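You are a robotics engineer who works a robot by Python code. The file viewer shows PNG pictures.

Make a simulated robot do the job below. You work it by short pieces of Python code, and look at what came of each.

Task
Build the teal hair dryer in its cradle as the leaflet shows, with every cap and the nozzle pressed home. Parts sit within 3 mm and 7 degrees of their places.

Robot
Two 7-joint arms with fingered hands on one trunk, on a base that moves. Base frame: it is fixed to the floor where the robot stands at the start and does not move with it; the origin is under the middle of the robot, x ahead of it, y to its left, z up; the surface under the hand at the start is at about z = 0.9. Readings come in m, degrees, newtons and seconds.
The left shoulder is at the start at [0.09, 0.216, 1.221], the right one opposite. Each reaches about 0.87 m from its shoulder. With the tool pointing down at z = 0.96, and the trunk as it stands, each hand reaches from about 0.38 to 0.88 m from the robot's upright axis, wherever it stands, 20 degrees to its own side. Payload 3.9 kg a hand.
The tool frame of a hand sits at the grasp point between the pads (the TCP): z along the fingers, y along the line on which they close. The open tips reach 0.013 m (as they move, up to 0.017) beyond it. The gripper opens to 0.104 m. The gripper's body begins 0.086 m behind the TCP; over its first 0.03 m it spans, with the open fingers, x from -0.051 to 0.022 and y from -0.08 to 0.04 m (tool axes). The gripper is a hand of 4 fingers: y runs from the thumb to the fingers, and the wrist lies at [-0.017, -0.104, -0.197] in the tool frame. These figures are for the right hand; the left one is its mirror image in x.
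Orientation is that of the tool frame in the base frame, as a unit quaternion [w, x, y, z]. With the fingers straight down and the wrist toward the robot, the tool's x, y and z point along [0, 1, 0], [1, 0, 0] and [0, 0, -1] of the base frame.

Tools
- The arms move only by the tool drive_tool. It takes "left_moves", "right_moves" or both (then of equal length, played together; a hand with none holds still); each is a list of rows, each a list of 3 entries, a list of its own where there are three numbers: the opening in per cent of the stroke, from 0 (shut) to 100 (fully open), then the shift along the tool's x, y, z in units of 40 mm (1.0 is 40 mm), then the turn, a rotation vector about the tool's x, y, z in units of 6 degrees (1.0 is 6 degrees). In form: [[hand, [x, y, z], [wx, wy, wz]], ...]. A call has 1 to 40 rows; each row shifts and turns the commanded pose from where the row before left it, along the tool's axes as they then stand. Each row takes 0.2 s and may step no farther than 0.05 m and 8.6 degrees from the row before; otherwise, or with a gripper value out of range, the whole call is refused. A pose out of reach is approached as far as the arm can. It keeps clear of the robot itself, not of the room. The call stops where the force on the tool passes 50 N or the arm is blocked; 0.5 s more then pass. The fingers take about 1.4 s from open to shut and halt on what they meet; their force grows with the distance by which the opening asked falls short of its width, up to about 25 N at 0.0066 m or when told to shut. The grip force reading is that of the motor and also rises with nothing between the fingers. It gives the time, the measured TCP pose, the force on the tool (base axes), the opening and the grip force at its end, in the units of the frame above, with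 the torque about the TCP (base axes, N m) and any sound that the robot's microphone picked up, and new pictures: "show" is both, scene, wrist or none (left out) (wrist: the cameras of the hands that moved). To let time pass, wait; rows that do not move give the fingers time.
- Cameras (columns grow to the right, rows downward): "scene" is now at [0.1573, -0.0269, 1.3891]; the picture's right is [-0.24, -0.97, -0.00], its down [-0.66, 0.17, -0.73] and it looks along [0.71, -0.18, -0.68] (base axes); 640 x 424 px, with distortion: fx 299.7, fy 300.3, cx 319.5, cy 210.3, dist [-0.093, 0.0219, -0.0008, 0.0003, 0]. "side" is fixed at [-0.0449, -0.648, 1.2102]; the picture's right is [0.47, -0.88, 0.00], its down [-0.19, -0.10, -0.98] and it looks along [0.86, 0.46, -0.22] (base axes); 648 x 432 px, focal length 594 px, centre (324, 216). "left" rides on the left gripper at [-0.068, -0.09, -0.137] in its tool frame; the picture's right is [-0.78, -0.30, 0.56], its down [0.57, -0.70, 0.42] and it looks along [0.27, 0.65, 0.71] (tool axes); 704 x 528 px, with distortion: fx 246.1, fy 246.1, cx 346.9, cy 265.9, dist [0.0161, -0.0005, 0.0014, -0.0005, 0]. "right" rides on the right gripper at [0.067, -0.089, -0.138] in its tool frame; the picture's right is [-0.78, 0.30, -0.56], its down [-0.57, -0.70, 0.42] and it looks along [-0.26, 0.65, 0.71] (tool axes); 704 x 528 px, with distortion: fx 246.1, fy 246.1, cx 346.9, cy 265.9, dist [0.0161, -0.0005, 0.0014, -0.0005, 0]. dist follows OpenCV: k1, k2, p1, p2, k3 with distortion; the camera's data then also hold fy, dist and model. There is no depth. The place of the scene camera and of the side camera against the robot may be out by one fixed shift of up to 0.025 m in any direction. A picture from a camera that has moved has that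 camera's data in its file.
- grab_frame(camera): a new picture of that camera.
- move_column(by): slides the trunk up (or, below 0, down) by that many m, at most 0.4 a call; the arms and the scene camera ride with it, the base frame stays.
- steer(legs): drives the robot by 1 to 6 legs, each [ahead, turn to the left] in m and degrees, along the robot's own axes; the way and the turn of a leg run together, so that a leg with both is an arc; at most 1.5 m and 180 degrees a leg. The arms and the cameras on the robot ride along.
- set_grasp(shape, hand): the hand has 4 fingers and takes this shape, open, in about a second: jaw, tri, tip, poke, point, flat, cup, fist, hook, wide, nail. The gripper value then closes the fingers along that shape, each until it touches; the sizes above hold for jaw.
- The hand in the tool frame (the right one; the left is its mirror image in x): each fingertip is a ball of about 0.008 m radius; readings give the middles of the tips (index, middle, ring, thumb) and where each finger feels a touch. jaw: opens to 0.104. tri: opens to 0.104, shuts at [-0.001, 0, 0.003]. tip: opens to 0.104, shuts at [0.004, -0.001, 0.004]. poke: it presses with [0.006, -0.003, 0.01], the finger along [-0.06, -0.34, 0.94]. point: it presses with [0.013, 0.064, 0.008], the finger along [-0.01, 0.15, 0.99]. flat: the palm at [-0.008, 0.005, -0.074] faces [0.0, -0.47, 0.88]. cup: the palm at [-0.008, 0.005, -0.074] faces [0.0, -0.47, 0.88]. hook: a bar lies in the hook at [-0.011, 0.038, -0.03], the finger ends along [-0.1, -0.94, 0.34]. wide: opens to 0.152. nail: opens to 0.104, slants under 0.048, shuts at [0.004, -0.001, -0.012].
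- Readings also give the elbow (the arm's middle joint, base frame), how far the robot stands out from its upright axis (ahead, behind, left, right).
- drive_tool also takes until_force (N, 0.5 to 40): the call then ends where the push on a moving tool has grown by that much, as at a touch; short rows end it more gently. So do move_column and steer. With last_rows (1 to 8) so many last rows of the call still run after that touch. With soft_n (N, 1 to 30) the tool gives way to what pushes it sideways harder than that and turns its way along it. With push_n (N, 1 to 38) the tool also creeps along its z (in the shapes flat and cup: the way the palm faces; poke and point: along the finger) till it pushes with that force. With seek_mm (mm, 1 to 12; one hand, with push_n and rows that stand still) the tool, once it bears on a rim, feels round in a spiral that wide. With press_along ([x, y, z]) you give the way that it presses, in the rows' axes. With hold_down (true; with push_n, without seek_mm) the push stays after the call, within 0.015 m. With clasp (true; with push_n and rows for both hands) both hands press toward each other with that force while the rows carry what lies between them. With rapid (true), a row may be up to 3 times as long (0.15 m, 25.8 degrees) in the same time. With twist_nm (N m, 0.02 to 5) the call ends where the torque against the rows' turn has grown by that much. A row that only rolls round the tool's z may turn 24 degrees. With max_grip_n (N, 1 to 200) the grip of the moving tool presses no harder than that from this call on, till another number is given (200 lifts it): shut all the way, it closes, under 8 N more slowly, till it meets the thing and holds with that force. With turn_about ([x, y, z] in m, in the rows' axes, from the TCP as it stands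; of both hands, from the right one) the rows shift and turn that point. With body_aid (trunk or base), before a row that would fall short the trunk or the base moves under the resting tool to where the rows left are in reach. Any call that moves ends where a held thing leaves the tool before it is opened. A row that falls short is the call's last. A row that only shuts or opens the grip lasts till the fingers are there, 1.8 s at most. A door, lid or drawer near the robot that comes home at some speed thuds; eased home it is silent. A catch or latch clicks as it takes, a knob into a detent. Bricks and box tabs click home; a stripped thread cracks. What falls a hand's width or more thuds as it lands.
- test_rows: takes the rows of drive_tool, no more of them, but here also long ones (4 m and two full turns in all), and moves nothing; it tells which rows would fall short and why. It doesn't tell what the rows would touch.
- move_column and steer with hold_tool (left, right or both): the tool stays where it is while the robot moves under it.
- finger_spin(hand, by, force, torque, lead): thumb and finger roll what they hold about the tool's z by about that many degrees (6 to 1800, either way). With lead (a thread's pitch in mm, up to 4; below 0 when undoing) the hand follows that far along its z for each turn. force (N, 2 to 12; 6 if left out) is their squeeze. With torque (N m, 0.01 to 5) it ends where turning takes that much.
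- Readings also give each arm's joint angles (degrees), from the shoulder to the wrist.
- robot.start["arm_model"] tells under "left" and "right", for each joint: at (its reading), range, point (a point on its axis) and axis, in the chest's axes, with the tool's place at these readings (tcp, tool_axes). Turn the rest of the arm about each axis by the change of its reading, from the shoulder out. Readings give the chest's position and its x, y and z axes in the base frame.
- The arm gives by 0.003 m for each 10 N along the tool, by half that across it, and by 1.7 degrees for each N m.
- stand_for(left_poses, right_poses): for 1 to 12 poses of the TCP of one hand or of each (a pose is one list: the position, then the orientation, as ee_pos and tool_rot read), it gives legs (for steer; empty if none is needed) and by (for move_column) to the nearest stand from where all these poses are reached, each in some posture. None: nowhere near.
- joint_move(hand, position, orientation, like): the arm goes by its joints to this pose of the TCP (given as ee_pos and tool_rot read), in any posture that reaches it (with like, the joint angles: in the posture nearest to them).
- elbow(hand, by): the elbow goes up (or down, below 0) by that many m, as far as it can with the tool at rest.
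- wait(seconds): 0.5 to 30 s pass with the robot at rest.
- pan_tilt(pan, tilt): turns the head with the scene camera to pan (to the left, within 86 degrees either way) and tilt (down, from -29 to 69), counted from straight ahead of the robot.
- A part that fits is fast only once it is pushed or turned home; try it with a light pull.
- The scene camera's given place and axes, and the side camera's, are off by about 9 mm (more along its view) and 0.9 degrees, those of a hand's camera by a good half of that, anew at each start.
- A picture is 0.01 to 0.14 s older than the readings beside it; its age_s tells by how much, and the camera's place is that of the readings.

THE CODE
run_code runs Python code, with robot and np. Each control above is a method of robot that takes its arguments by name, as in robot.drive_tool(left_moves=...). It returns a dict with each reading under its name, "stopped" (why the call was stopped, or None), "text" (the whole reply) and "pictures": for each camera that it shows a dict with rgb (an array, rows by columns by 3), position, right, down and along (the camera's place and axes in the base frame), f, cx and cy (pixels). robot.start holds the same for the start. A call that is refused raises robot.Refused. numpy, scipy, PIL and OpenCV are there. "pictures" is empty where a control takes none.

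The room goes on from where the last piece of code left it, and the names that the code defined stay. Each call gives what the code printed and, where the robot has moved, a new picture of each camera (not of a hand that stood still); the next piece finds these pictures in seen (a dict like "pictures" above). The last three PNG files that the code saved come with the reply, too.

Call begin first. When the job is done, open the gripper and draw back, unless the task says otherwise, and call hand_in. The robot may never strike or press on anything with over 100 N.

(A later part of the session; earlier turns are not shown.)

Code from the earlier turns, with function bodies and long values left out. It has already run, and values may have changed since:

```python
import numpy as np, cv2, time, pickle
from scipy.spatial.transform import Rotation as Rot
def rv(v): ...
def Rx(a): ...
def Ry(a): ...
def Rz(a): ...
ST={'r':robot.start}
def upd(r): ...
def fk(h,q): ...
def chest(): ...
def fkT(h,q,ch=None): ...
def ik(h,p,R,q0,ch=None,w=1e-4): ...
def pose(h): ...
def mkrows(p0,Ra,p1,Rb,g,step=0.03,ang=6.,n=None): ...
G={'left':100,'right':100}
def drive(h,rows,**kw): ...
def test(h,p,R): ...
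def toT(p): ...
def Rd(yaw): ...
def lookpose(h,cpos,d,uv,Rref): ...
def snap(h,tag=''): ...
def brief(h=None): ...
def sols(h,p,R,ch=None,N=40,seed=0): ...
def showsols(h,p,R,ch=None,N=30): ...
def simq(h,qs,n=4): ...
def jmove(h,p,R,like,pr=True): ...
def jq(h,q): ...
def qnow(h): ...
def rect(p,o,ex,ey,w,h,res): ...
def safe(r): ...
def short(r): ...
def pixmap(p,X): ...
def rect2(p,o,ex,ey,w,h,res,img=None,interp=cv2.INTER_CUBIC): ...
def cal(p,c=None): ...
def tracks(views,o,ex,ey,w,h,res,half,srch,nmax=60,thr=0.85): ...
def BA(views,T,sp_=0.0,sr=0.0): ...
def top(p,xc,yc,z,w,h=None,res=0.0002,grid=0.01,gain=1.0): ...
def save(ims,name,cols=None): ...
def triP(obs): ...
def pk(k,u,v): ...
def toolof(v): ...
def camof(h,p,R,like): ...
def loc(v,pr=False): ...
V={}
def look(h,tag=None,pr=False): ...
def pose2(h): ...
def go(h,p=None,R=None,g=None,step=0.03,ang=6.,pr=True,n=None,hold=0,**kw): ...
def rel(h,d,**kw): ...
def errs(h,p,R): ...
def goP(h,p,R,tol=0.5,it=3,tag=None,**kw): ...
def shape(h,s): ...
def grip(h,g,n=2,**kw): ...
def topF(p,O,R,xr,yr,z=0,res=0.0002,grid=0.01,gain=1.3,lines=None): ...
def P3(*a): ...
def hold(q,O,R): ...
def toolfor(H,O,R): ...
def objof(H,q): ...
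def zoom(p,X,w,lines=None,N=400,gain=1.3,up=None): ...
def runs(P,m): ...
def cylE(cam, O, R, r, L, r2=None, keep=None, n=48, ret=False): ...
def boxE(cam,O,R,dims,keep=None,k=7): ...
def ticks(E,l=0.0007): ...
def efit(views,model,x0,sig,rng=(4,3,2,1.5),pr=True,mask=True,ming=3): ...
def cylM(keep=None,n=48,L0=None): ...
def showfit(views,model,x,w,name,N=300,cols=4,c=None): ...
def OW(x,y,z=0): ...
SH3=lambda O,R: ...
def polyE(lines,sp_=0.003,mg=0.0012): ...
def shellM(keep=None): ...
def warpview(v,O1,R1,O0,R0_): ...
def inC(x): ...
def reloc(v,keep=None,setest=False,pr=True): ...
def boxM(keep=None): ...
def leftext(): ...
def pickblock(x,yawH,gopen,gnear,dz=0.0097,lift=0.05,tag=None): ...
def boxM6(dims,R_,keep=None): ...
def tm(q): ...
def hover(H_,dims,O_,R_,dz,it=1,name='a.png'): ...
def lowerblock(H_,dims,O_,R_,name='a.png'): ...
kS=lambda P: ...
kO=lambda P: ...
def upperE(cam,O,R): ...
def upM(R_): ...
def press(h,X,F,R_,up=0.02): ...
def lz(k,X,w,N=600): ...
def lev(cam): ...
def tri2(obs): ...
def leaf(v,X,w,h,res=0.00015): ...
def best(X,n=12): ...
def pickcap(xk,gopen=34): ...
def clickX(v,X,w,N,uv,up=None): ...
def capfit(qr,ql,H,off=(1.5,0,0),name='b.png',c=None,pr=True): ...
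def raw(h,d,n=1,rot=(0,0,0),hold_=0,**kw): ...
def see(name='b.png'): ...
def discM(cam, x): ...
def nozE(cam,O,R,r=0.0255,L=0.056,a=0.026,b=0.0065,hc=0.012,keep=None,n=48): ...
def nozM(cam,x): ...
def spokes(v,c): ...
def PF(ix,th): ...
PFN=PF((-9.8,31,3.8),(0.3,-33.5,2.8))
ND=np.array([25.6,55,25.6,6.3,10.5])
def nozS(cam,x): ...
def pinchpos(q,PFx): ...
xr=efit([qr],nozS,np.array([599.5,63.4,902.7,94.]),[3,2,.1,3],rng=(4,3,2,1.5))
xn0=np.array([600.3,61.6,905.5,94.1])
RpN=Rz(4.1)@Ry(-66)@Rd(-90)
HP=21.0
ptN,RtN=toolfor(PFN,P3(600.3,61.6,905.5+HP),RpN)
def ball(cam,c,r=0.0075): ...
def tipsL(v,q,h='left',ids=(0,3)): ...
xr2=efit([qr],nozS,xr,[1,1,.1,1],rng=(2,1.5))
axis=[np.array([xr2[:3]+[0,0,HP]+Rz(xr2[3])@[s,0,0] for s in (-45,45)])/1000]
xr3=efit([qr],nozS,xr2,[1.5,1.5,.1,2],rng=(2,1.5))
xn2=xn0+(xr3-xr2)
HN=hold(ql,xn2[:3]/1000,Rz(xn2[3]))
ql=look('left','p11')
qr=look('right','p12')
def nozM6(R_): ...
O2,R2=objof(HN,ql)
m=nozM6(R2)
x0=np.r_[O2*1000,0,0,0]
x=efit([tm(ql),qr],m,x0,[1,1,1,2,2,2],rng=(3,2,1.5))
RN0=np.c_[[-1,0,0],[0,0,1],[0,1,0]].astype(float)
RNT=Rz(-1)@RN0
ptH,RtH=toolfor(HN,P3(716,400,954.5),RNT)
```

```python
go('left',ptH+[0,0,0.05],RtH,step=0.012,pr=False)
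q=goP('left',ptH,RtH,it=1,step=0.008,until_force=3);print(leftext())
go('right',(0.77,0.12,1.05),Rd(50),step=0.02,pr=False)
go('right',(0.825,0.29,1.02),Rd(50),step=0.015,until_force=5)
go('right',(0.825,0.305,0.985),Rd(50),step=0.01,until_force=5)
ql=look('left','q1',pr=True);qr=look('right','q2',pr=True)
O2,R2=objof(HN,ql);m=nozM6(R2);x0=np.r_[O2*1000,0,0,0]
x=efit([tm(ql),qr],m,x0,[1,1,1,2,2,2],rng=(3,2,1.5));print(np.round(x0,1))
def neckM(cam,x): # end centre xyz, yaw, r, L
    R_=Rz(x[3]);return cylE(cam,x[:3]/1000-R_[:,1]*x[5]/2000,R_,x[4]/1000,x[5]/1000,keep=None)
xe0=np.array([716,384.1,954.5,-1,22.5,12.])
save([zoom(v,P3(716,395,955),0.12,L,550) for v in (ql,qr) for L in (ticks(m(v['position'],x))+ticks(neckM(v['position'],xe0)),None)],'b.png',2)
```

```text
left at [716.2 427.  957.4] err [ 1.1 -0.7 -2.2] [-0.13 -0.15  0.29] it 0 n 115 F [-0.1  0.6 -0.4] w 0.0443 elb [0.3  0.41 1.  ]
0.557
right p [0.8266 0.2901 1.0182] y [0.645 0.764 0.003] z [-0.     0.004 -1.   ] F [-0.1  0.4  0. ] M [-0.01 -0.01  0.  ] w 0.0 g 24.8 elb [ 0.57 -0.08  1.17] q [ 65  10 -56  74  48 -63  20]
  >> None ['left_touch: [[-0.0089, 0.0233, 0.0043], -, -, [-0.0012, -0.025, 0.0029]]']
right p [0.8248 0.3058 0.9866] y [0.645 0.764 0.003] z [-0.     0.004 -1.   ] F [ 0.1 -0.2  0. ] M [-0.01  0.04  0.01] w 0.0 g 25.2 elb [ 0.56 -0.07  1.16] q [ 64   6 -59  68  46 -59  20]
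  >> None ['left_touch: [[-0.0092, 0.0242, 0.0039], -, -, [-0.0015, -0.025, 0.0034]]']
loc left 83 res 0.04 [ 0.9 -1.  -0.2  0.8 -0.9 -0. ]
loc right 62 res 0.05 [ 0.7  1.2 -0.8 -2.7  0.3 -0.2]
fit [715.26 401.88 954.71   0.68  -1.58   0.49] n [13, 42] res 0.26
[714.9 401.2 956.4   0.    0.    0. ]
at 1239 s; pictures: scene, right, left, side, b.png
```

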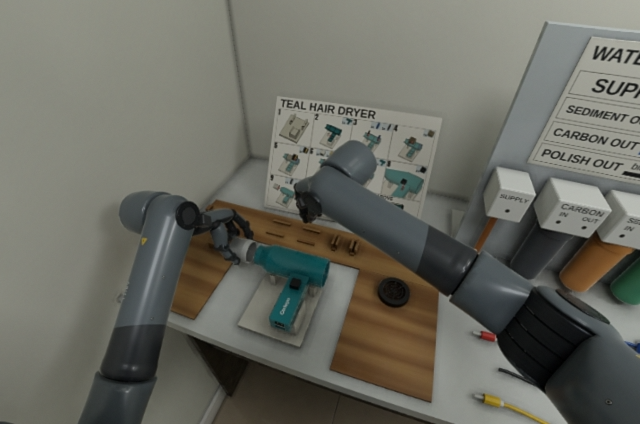

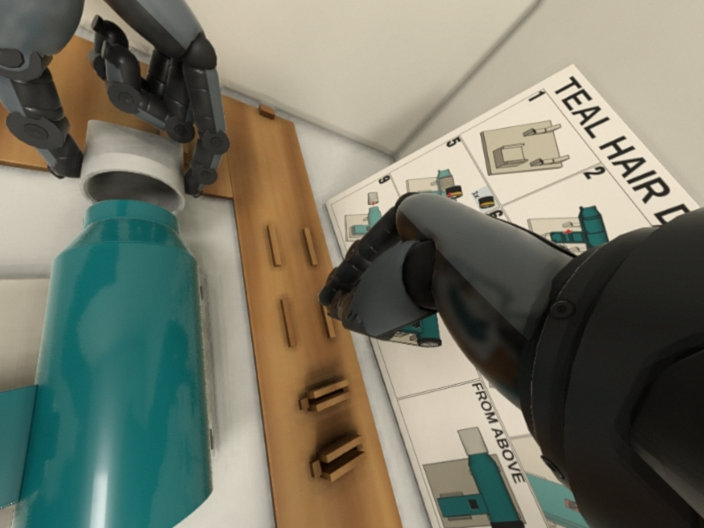

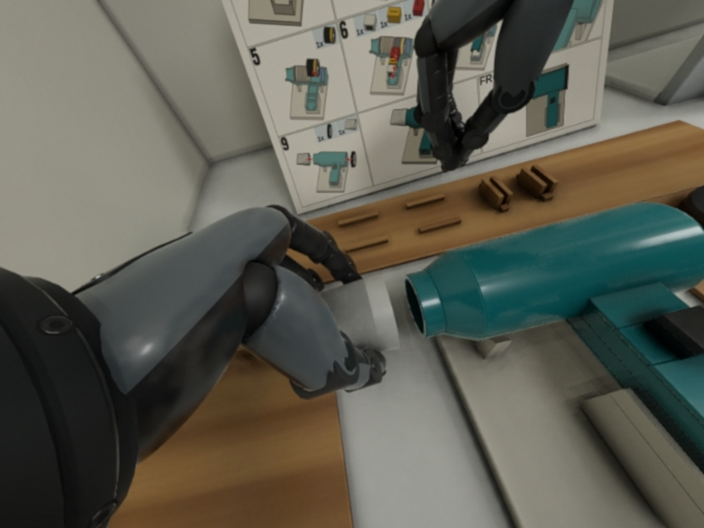

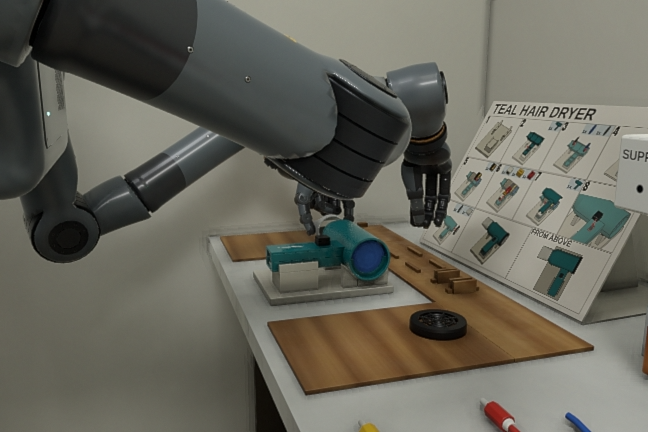

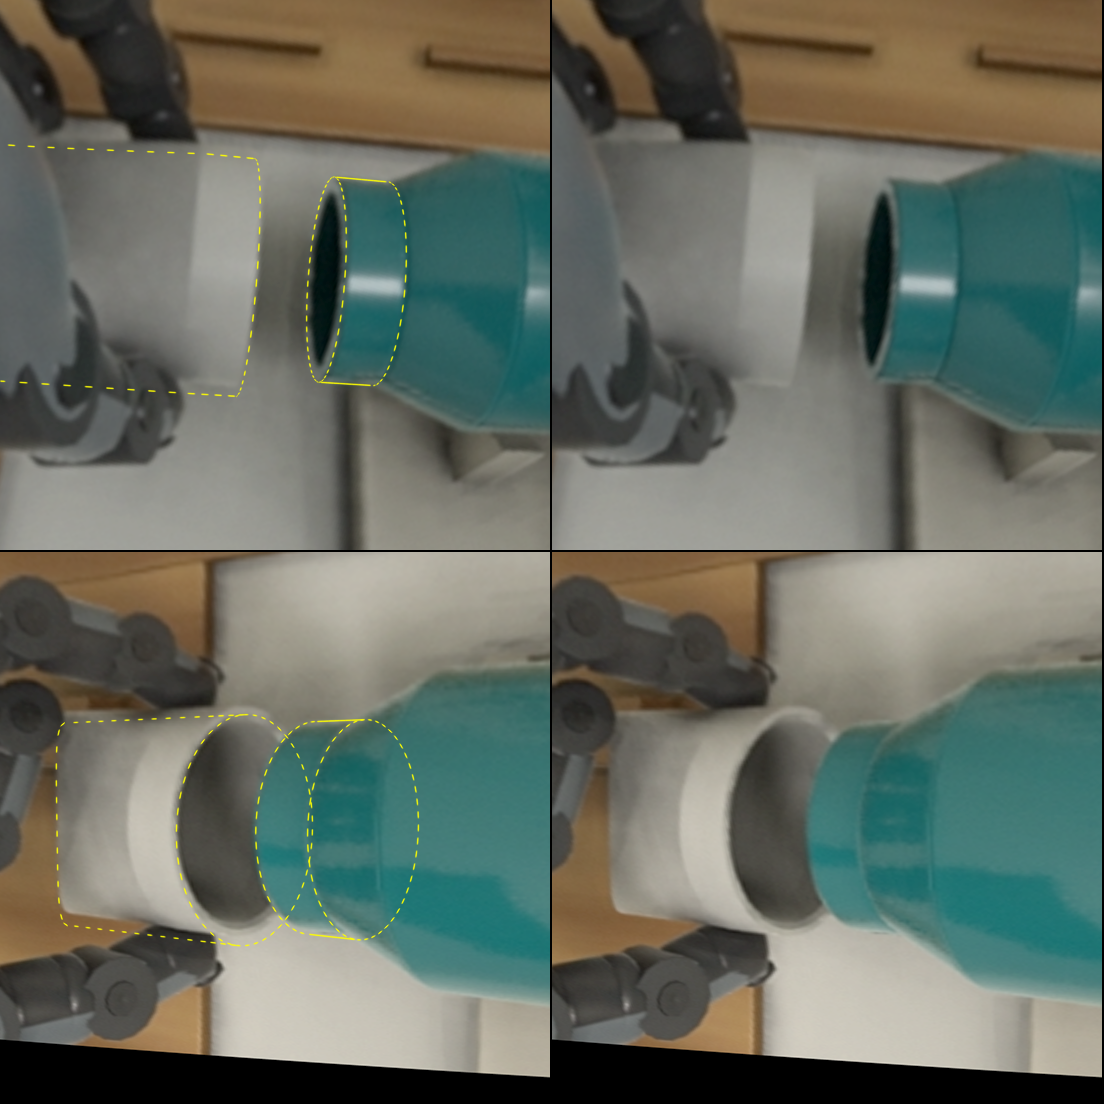

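```python
def circE(O,R,r,n=48,keep=None):
    th=(np.arange(n)+.5)*2*np.pi/n;P=O+np.c_[r*np.cos(th),r*np.sin(th),0*th]@R.T;T=np.c_[-np.sin(th),np.cos(th),0*th]@R.T
    return P,T,(np.ones(n,bool) if keep is None else keep(P))
def cat(*E): return tuple(np.concatenate([e[i] for e in E]) for i in range(3))
def occl_barrel(cam,P,Oe,Rd_):
    # hidden by the dryer (solid of revolution), Oe = neck end centre
    s=np.linspace(0.02,0.6,60)[:,None,None];Q=(P[None]+(np.array(cam)-P)[None]*s-Oe)@Rd_
    y=Q[...,1]*1000+108.5;rr=np.hypot(Q[...,0],Q[...,2])*1000
    lim=np.interp(y,[-45.01,-45,76,96,108.5,108.51],[-9,31,31,22,22,-9])+0.8
    return (rr<lim).any(0)
def nozI(R_,Oe):
    def m(cam,x):
        O=x[:3]/1000;R=rv(x[3:6])@R_;E=nozE(cam,O,R,x[6]/1000,0.055,0.0256,0.0063,0.012)
        front=(np.array(cam)-O)@R[:,2]<0
        Ci=circE(O,R,x[7]/1000)
        M=E[2].copy()
        if front: M[:48]&=((np.array(cam)-E[0][:48])*(E[0][:48]-O)).sum(1)<0   # near outer edge has little contrast
        E=cat((E[0],E[1],M),(Ci[0],Ci[1],Ci[2]&front))
        return E[0],E[1],E[2]&~occl_barrel(cam,E[0],Oe,Rz(-1))
    return m
def neckM(cam,x):
    R_=Rz(x[3]);Oe=x[:3]/1000;E=cylE(cam,Oe-R_[:,1]*0.006,R_,x[4]/1000,0.012)
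    B=cylE(cam,Oe-R_[:,1]*(0.1085-0.0155),R_,x[5]/1000,0.121)
    yb=(B[0]-Oe)@R_[:,1];Mb=B[2]&(np.abs(B[1]@R_[:,1])>0.9)&(yb>-0.085)
    ye=(E[0]-Oe)@R_[:,1];rad=E[0]-Oe-np.outer(ye,R_[:,1]);fac=((np.array(cam)-E[0])*rad).sum(1)>0
    Me=E[2]&((ye>-0.011)|fac)
    return cat((E[0],E[1],Me),(B[0],B[1],Mb))
xe=efit([tm(ql),qr],neckM,np.array([716,384.1,954.5,-1,22,31.]),[1,1,1,.5,.5,.2],rng=(2,1.5,1.2))
for v in (tm(ql),qr): efit([v],neckM,xe,[1,1,.01,.5,.01,.01],rng=(1.5,1.2))
mI=nozI(R2,xe[:3]/1000)
x=efit([tm(ql),qr],mI,np.r_[O2*1000+[2.3,0,0],0,0,0,25.3,22.7],[1,1,1,2,2,2,.5,.5],rng=(2,1.5,1.2),ming=1.5)
save([zoom(v,P3(716,398,955),0.11,ticks(mI(v['position'],x))+ticks(neckM(v['position'],xe)),700) for v in (ql,qr)],'b.png',2)
```

```text
fit [716.29 383.83 955.97  -1.02  21.28  30.46] n [73, 60] res 0.43
fit [716.1  383.72 955.97  -1.07  21.28  30.46] n [79] res 0.34
fit [716.4  384.06 955.97  -1.09  21.28  30.46] n [63] res 0.29
fit [717.16 401.2  956.41  -0.75  -1.94  -0.73  25.15  23.67] n [32, 84] res 0.21
at 1239 s; pictures: b.png
```

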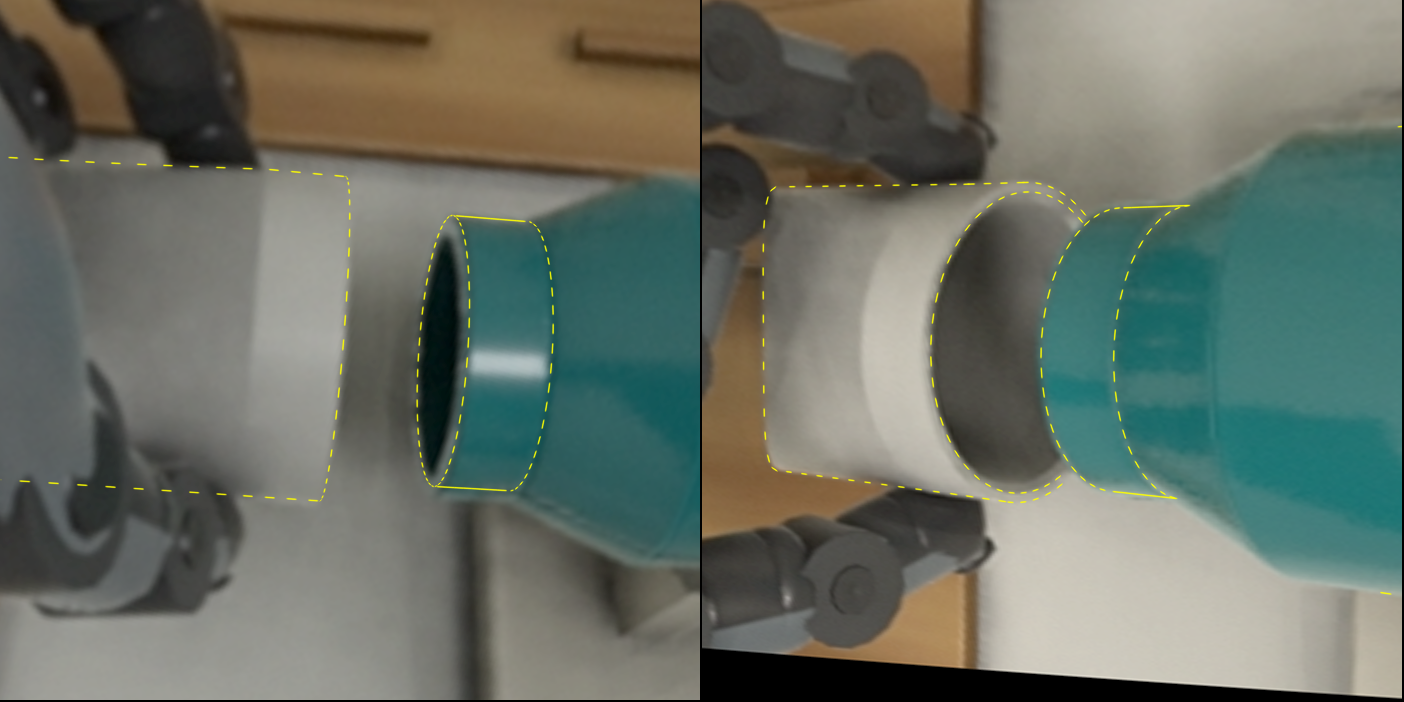

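```python
HN=hold(ql,x[:3]/1000,rv([0,-1.5,0])@R2)
xe[:3]=[716.25,383.9,955.8]
def seeN(name='b.png',fit=True):
    global HN
    qr=look('right');ql=look('left');O2,R2=objof(HN,ql);x0=np.r_[O2*1000,0,0,0,25.2,22.8]
    e=efit([tm(ql),qr],neckM,xe,[1,1,.3,.5,.01,.01],rng=(1.5,1.2),pr=False) if fit else xe
    mI=nozI(R2,e[:3]/1000)
    x=efit([tm(ql),qr],mI,x0,[.7,.7,.7,1.5,1.5,1.5,.05,.05],rng=(1.5,1.2),ming=1.5,pr=False)
    Rk=rv(x[3:6])@R2;r=ST['r']
    print('pred',np.round(Rz(1)@(x0[:3]-e[:3]),1),'fit',np.round(Rz(1)@(x[:3]-e[:3]),1),'rot',np.round(np.degrees(Rot.from_matrix(Rk@RNT.T).as_rotvec()),1),'neck',np.round(e[:4],1),'F',np.round(Rz(43.5)@np.array(r['left_contact_force']),1),[l for l in r['text'].split('\n') if 'heard' in l])
    if name: save([zoom(v,P3(716,392,955),0.10,L,480) for v in (ql,qr) for L in (ticks(mI(v['position'],x))+ticks(neckM(v['position'],e)),None)],name,2)
    return Rz(1)@(x[:3]-e[:3])
RN1=Rx(4.5)@RNT
pt,Rt=toolfor(HN,P3(716.35,389.5,956.8),RN1)
q=goP('left',pt,Rt,it=1,step=0.004,ang=2,until_force=3)
d=seeN()
```

```text
left at [716.1 415.7 959.7] err [-0.6  0.  -0.2] [ 0.14 -0.07 -0.22] it 0 n 67 F [-0.  -0.1 -1. ] w 0.0437 elb [0.3 0.4 1. ]
pred [0.9 5.8 0.8] fit [1.2 5.6 1.9] rot [ 2.7 -0.5 -0.1] neck [716.1 383.7 956.3  -0.9] F [-0.  -0.1 -1. ] []
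at 1240 s; pictures: scene, left, side, b.png
```

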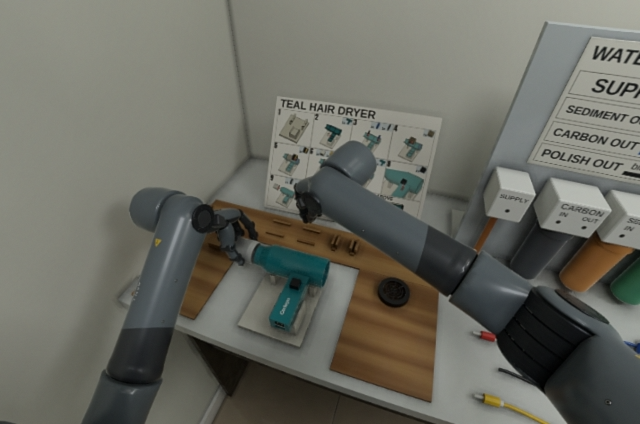

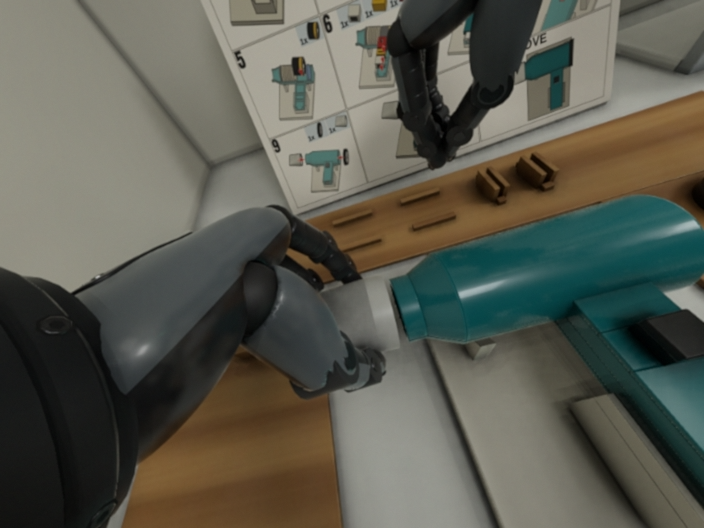

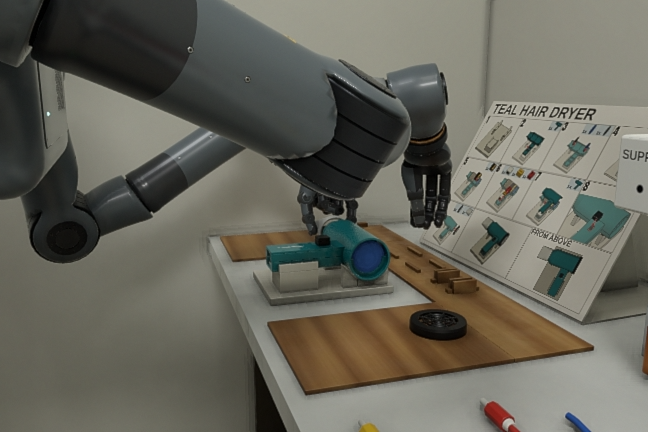

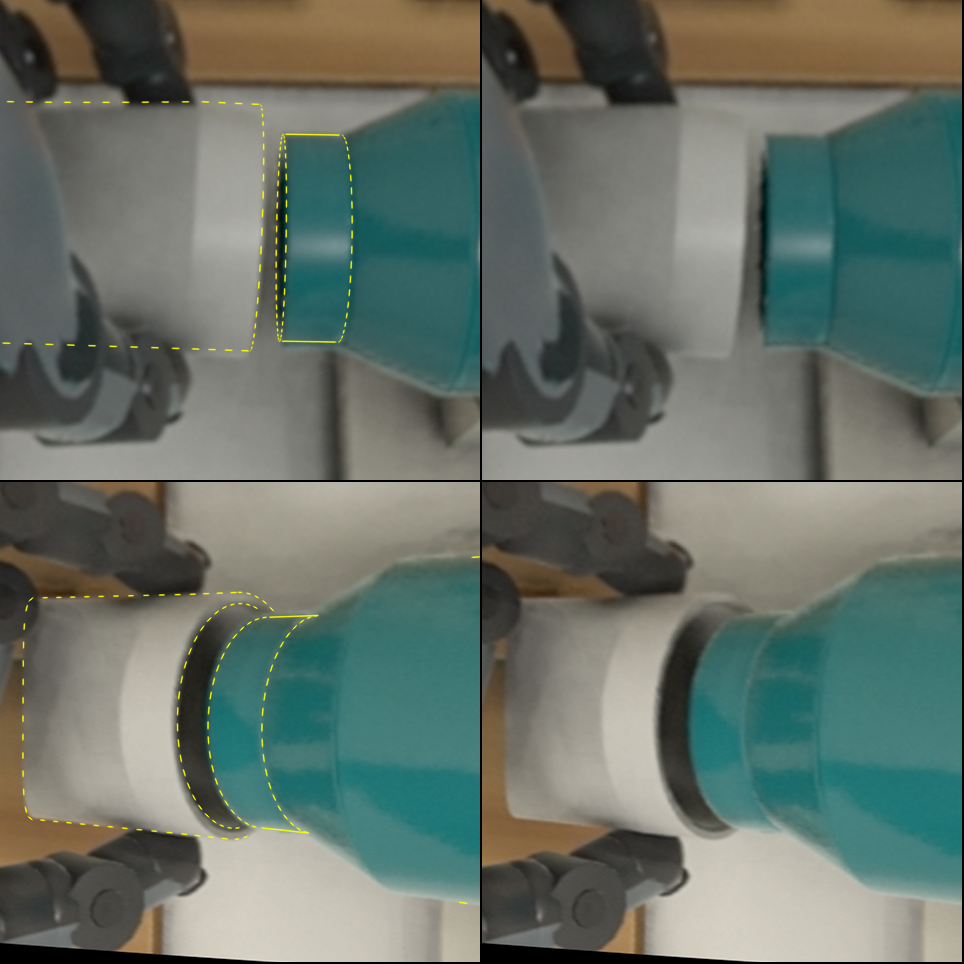

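```python
raw('left',P3(-1.15,-3.0,0),n=3,hold_=2);d=seeN(None)
raw('left',P3(-np.clip(d[0],-.5,.5)*0.7,-2.4,0),n=4,hold_=3);d=seeN('a.png')
raw('left',P3(0,0,-1.2),n=3,hold_=3);d=seeN()
```

```text
pred [-0.3  2.1  1.5] fit [-0.2  2.   1.8] rot [ 3.2 -0.2 -0.3] neck [715.9 383.9 956.1  -0.7] F [-0.3 -0.4 -1. ] []
pred [ 1.2 -1.4 -0. ] fit [ 1.2 -1.5  0.2] rot [ 3.4 -0.4 -0.5] neck [715.7 384.1 956.4  -0.5] F [-0.8  0.6 -0.5] []
pred [ 0.4 -1.5 -0.6] fit [ 0.4 -1.4 -1.1] rot [ 4.1 -0.8 -0.6] neck [715.7 383.8 955.8  -0.4] F [ 0.2 -0.2 -0.7] []
at 1244 s; pictures: scene, left, side, a.png, b.png
```

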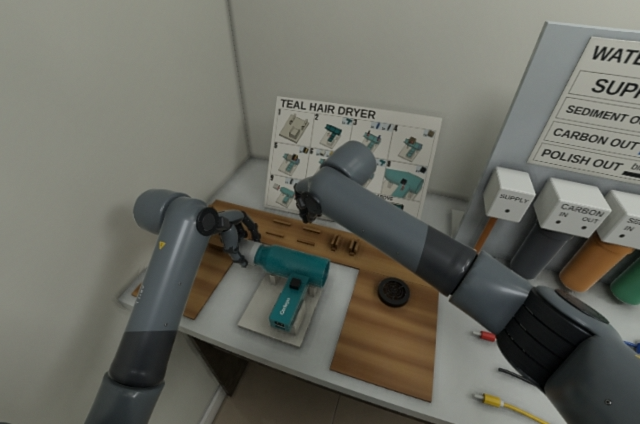

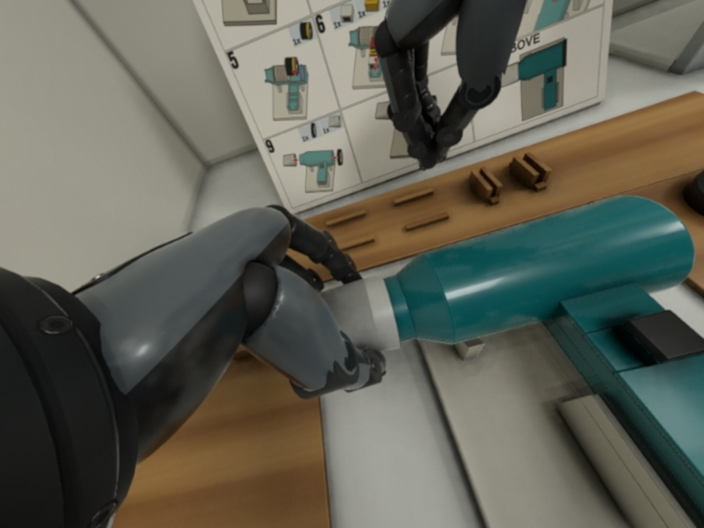

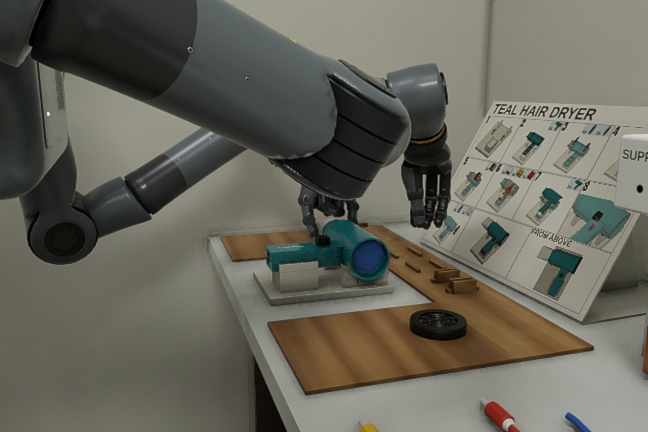

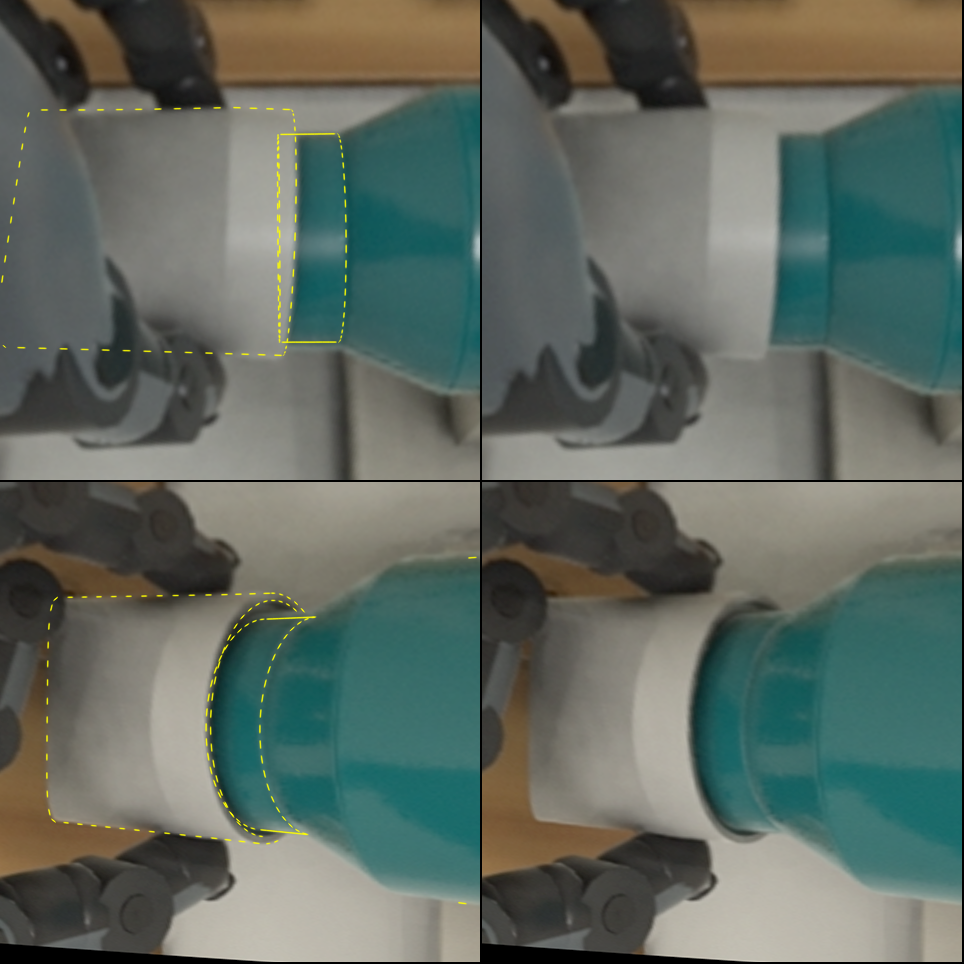

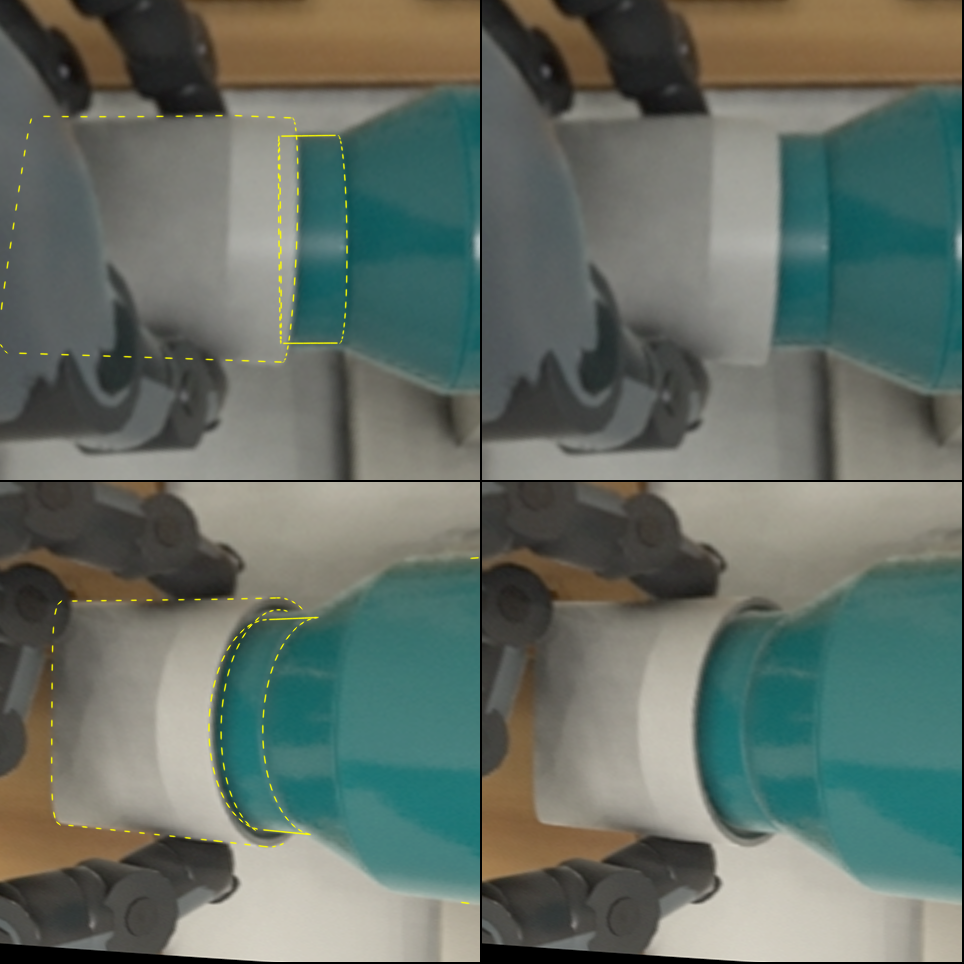

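```python
piv=[float(v) for v in HN[0]]
raw('left',P3(-0.2,-2.0,0.6),n=6,rot=(-4.0,0.5,0.2),hold_=3,turn_about=piv);d=seeN(None,fit=False)
r=raw('left',P3(-0.07,-4,0),n=6,until_force=2.2);print(r['stopped']);d=seeN(None,fit=False)
r=raw('left',P3(-0.07,-3,0),n=6,until_force=2.2);print(r['stopped']);d=seeN(fit=False)
```

```text
pred [-0.6 -3.4 -0.4] fit [-0.8 -3.3 -0.6] rot [ 0.3 -0.3 -0.7] neck [716.2 383.9 955.8  -1. ] F [ 0.8 -0.4 -0.8] []
None
pred [-0.8 -5.7 -0.1] fit [-0.9 -5.9 -0.2] rot [ 0.8 -0.6 -0.4] neck [716.2 383.9 955.8  -1. ] F [ 0.6 -0.2 -0.6] []
None
pred [-0.8 -9.  -0.4] fit [-0.7 -9.1 -0.9] rot [ 0.7 -0.3 -0.2] neck [716.2 383.9 955.8  -1. ] F [-0.1 -0.1 -0.9] []
at 1249 s; pictures: scene, left, side, b.png
```

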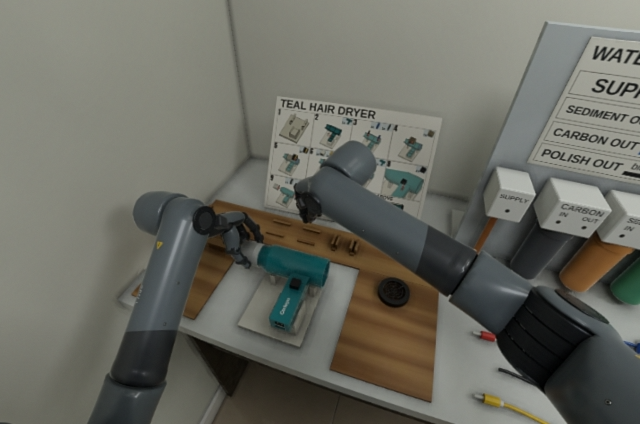

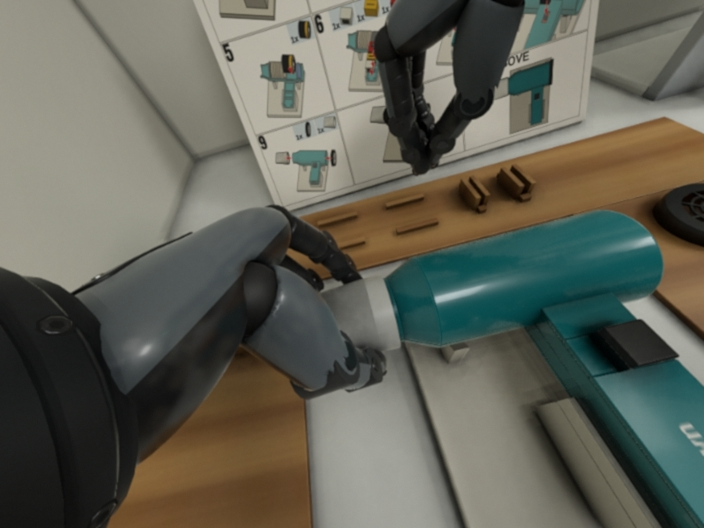

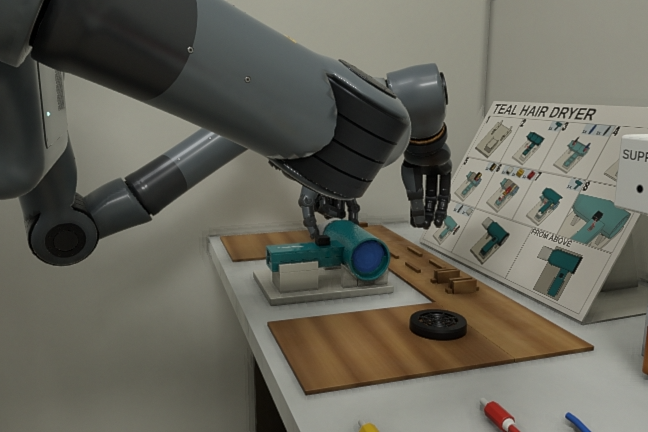

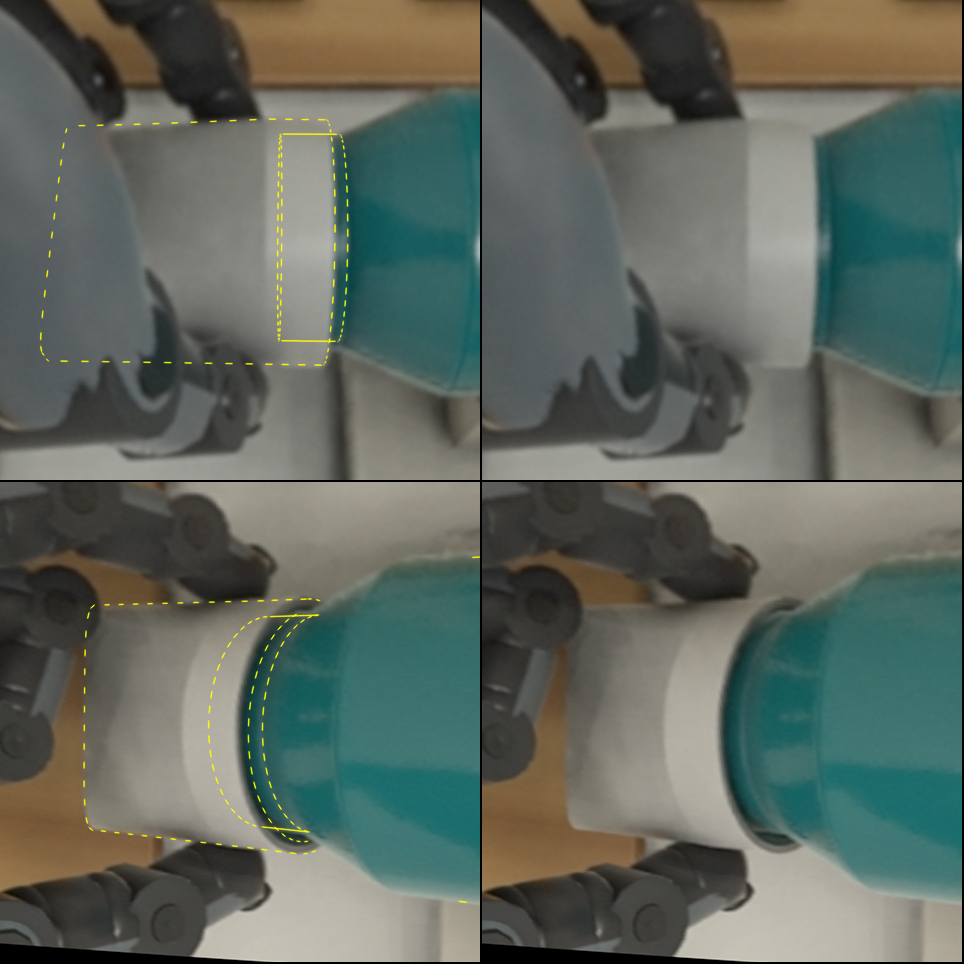

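```python
go('right',(0.825,0.29,1.04),Rd(50),step=0.015,pr=False)
go('right',(0.79,0.13,1.05),Rd(48),step=0.02,pr=False)
V['r1']=look('right')
shape('right','tip')
FR={}
for g_ in (66,61,80):
    grip('right',g_,n=4);FR[g_]=np.array(ST['r']['right_fingertips']);print(np.round(FR[g_]*1000,1).tolist())
PFR=PF((10.2,39.5,4.0),(-0.2,-41.5,2.5))
RpR=Rz(45)@Rx(-30)@Rd(0)
ptR,RtR=toolfor(PFR,P3(745,86,914.5),RpR)
go('right',ptR+[0,0,0.06],RtR,step=0.015,ang=4)
qr=look('right','r2',pr=True)
xrc2=efit([V['r1'],qr,tm(V['o5'])],discM,np.array([745,86,917,34,11.5]),[3,3,.3,.2,.2],rng=(4,3,2,1.5))
print(spokes(V['r1'],xrc2[:3]/1000),spokes(qr,xrc2[:3]/1000))
showfit([V['r1'],qr,V['o5']],discM,xrc2,0.11,'a.png',N=400,cols=3)
```

```text
right p [0.7874 0.1308 1.0493] y [0.675 0.738 0.001] z [ 0.002  0.    -1.   ] F [ 0.4 -0.3  0.6] M [ 0.03  0.01 -0.01] w 0.0709 g 0.0 elb [ 0.53 -0.23  1.14] q [ 49  35 -47 108  50 -72  21]
  >> None ['left_touch: [[-0.0092, 0.0241, 0.002], -, -, [-0.0001, -0.0258, 0.0025]]']
  tips [[10, 41, 5], [-10, -4, -46], [-30, -6, -54], [0, -43, 3]]
[[10.5, 41.2, 5.1], [-10.5, -3.9, -46.0], [-29.5, -6.2, -54.1], [-0.1, -43.3, 3.0]]
right p [0.7873 0.1309 1.0493] y [0.675 0.738 0.001] z [ 0.002  0.    -1.   ] F [-0.6  0.  -0.6] M [-0.01  0.02  0.02] w 0.0658 g 0.1 elb [ 0.53 -0.23  1.14] q [ 49  35 -47 108  50 -72  21]
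  >> None ['left_touch: [[-0.0091, 0.0239, 0.0026], -, -, [-0.0018, -0.025, 0.0017]]']
  tips [[10, 38, 6], [-11, -3, -44], [-30, -6, -54], [0, -40, 3]]
[[10.4, 37.6, 5.5], [-10.9, -2.7, -44.4], [-29.5, -6.2, -54.1], [0.0, -40.0, 3.0]]
right p [0.7873 0.1309 1.0493] y [0.675 0.738 0.001] z [ 0.002  0.    -1.   ] F [0.5 0.1 0. ] M [-0.01 -0.02  0.01] w 0.084 g 0.1 elb [ 0.53 -0.23  1.14] q [ 49  35 -47 108  50 -72  21]
  >> None ['left_touch: [[-0.0091, 0.0243, 0.003], -, -, [0.0001, -0.025, 0.0015]]']
  tips [[11, 48, 5], [-11, -3, -44], [-30, -6, -54], [0, -50, 2]]
[[11.1, 47.6, 4.7], [-10.9, -2.7, -44.4], [-29.5, -6.2, -54.1], [0.0, -50.0, 2.2]]
right p [0.7481 0.085  0.9818] y [0.774 0.628 0.083] z [ 0.364 -0.334 -0.869] F [-0.1 -0.2 -0.2] M [-0.02  0.02 -0.02] w 0.084 g 0.0 elb [ 0.49 -0.25  1.11] q [ 40  39 -67 118   3 -79  37]
  >> None ['left_touch: [[-0.0097, 0.0243, 0.0029], -, -, [-0.002, -0.0252, 0.0014]]']
loc right 161 res 0.04 [ 0.4  1.3  0.6  0.2 -1.3  1.4]
fit [744.23  87.45 917.62  34.01  11.51] n [80, 77, 76] res 0.26
(np.int64(8), -1.0, -0.9) (np.int64(8), -0.6, -0.2)
at 1260 s; pictures: scene, right, side, a.png
```

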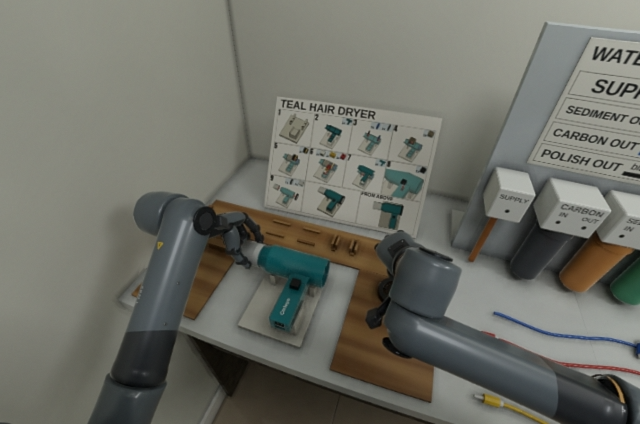

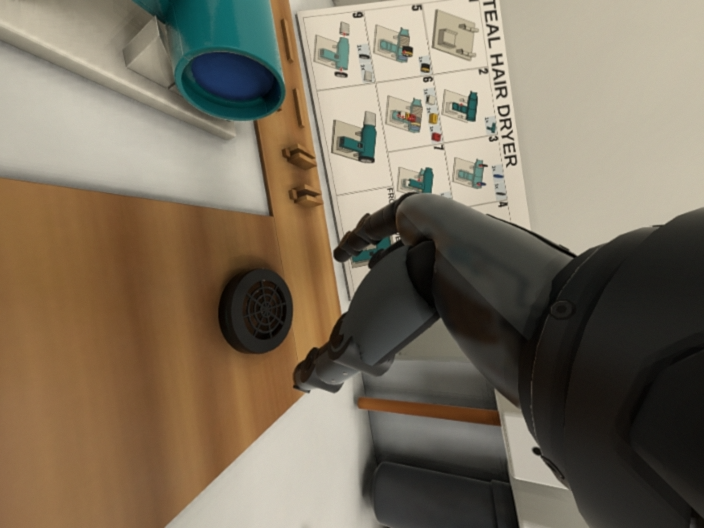

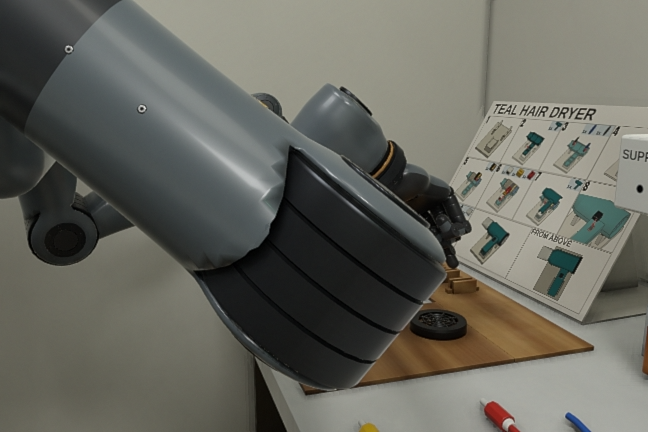

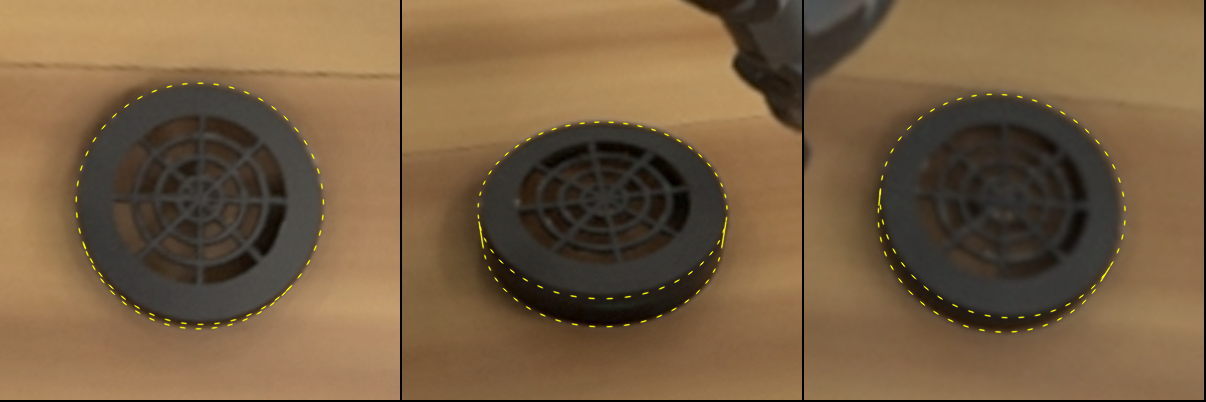

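```python
PFR=PF((10.2,39.0,5.0),(-0.1,-41.5,2.9))
RpR=Rz(44.3)@Rx(-45)@Rd(0)
ptR,RtR=toolfor(PFR,P3(xrc2[0],xrc2[1],916),RpR)
go('right',ptR+[0,0,0.045],RtR,step=0.01,ang=3,until_force=4)
q=goP('right',ptR+[0,0,0.012],RtR,it=1,step=0.006,until_force=3)
G['right']=75;drive('right',[[g_,[0,0,0],[0,0,0]] for g_ in (77,75,75)])
qr=look('right',pr=True);x=efit([qr],discM,xrc2,[1,1,.5,.05,.05],rng=(2,1.5));d=np.r_[x[:2],x[2]-1.5]-pinchpos(qr,PFR);print(np.round(d,1))
raw('right',P3(d[0],d[1],d[2]+5),n=3,until_force=3)
qr=look('right');x=efit([qr],discM,xrc2,[1,1,.5,.05,.05],rng=(2,1.5));d=np.r_[x[:2],x[2]-1.5]-pinchpos(qr,PFR);print(np.round(d,1))
r=raw('right',P3(d[0]*.7,d[1]*.7,-8),n=8,until_force=3);brief('right')
qr=look('right','r3');x=efit([qr],discM,xrc2,[1,1,.5,.05,.05],rng=(2,1.5));d=x[:3]-pinchpos(qr,PFR);print(np.round(d,1),np.round(pinchpos(qr,PFR),1))
save([zoom(qr,P3(744,87,914),0.13,L,600,gain=1.6) for L in (ticks(discM(qr['position'],x))+tipsL(qr,qr,'right'),None)],'b.png')
```

```text
right p [0.7446 0.0872 0.9673] y [0.76  0.641 0.108] z [ 0.512 -0.488 -0.707] F [-1.2 -0.3  0.1] M [-0.02 -0.03 -0.01] w 0.084 g 0.1 elb [ 0.49 -0.23  1.1 ] q [ 42  34 -77 113 -13 -84  38]
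  >> None ['left_touch: [[-0.0086, 0.0239, 0.0027], -, -, [-0.0014, -0.0241, 0.0014]]']
right at [745.5  86.2 934.1] err [-0.3  1.   0.4] [ 0.08 -0.06  0.1 ] it 0 n 132 F [-0.6  0.3  0.2] w 0.084 elb [ 0.49 -0.23  1.1 ]
loc right 133 res 0.04 [-0.4  0.4  0.1  0.4  1.2 -0.1]
fit [745.71  86.08 917.81  34.01  13.06] n [64] res 0.17
[  1.3  -0.3 -11. ]
fit [745.49  86.13 918.14  34.01  13.2 ] n [55] res 0.2
[-0.6 -1.1 -5.2]
right p [0.7467 0.0867 0.9208] y [0.759 0.642 0.106] z [ 0.513 -0.49  -0.705] F [0.3 0.4 3.2] M [-0.12  0.04 -0.01] w 0.0784 g 0.0 elb [ 0.49 -0.23  1.09] q [ 40  33 -80 106 -16 -80  42]
  >> None ['left_touch: [[-0.0097, 0.024, 0.0042], -, -, [-0.0014, -0.0259, 0.0027]]', 'right_touch: [-, -, -, [0.0017, -0.0539, 0.0106]]']
fit [743.93  87.   917.47  34.01  11.52] n [19] res 0.15
[-1.9  1.2  2.5] [745.9  85.8 915. ]
at 1267 s; pictures: scene, right, side, b.png
```

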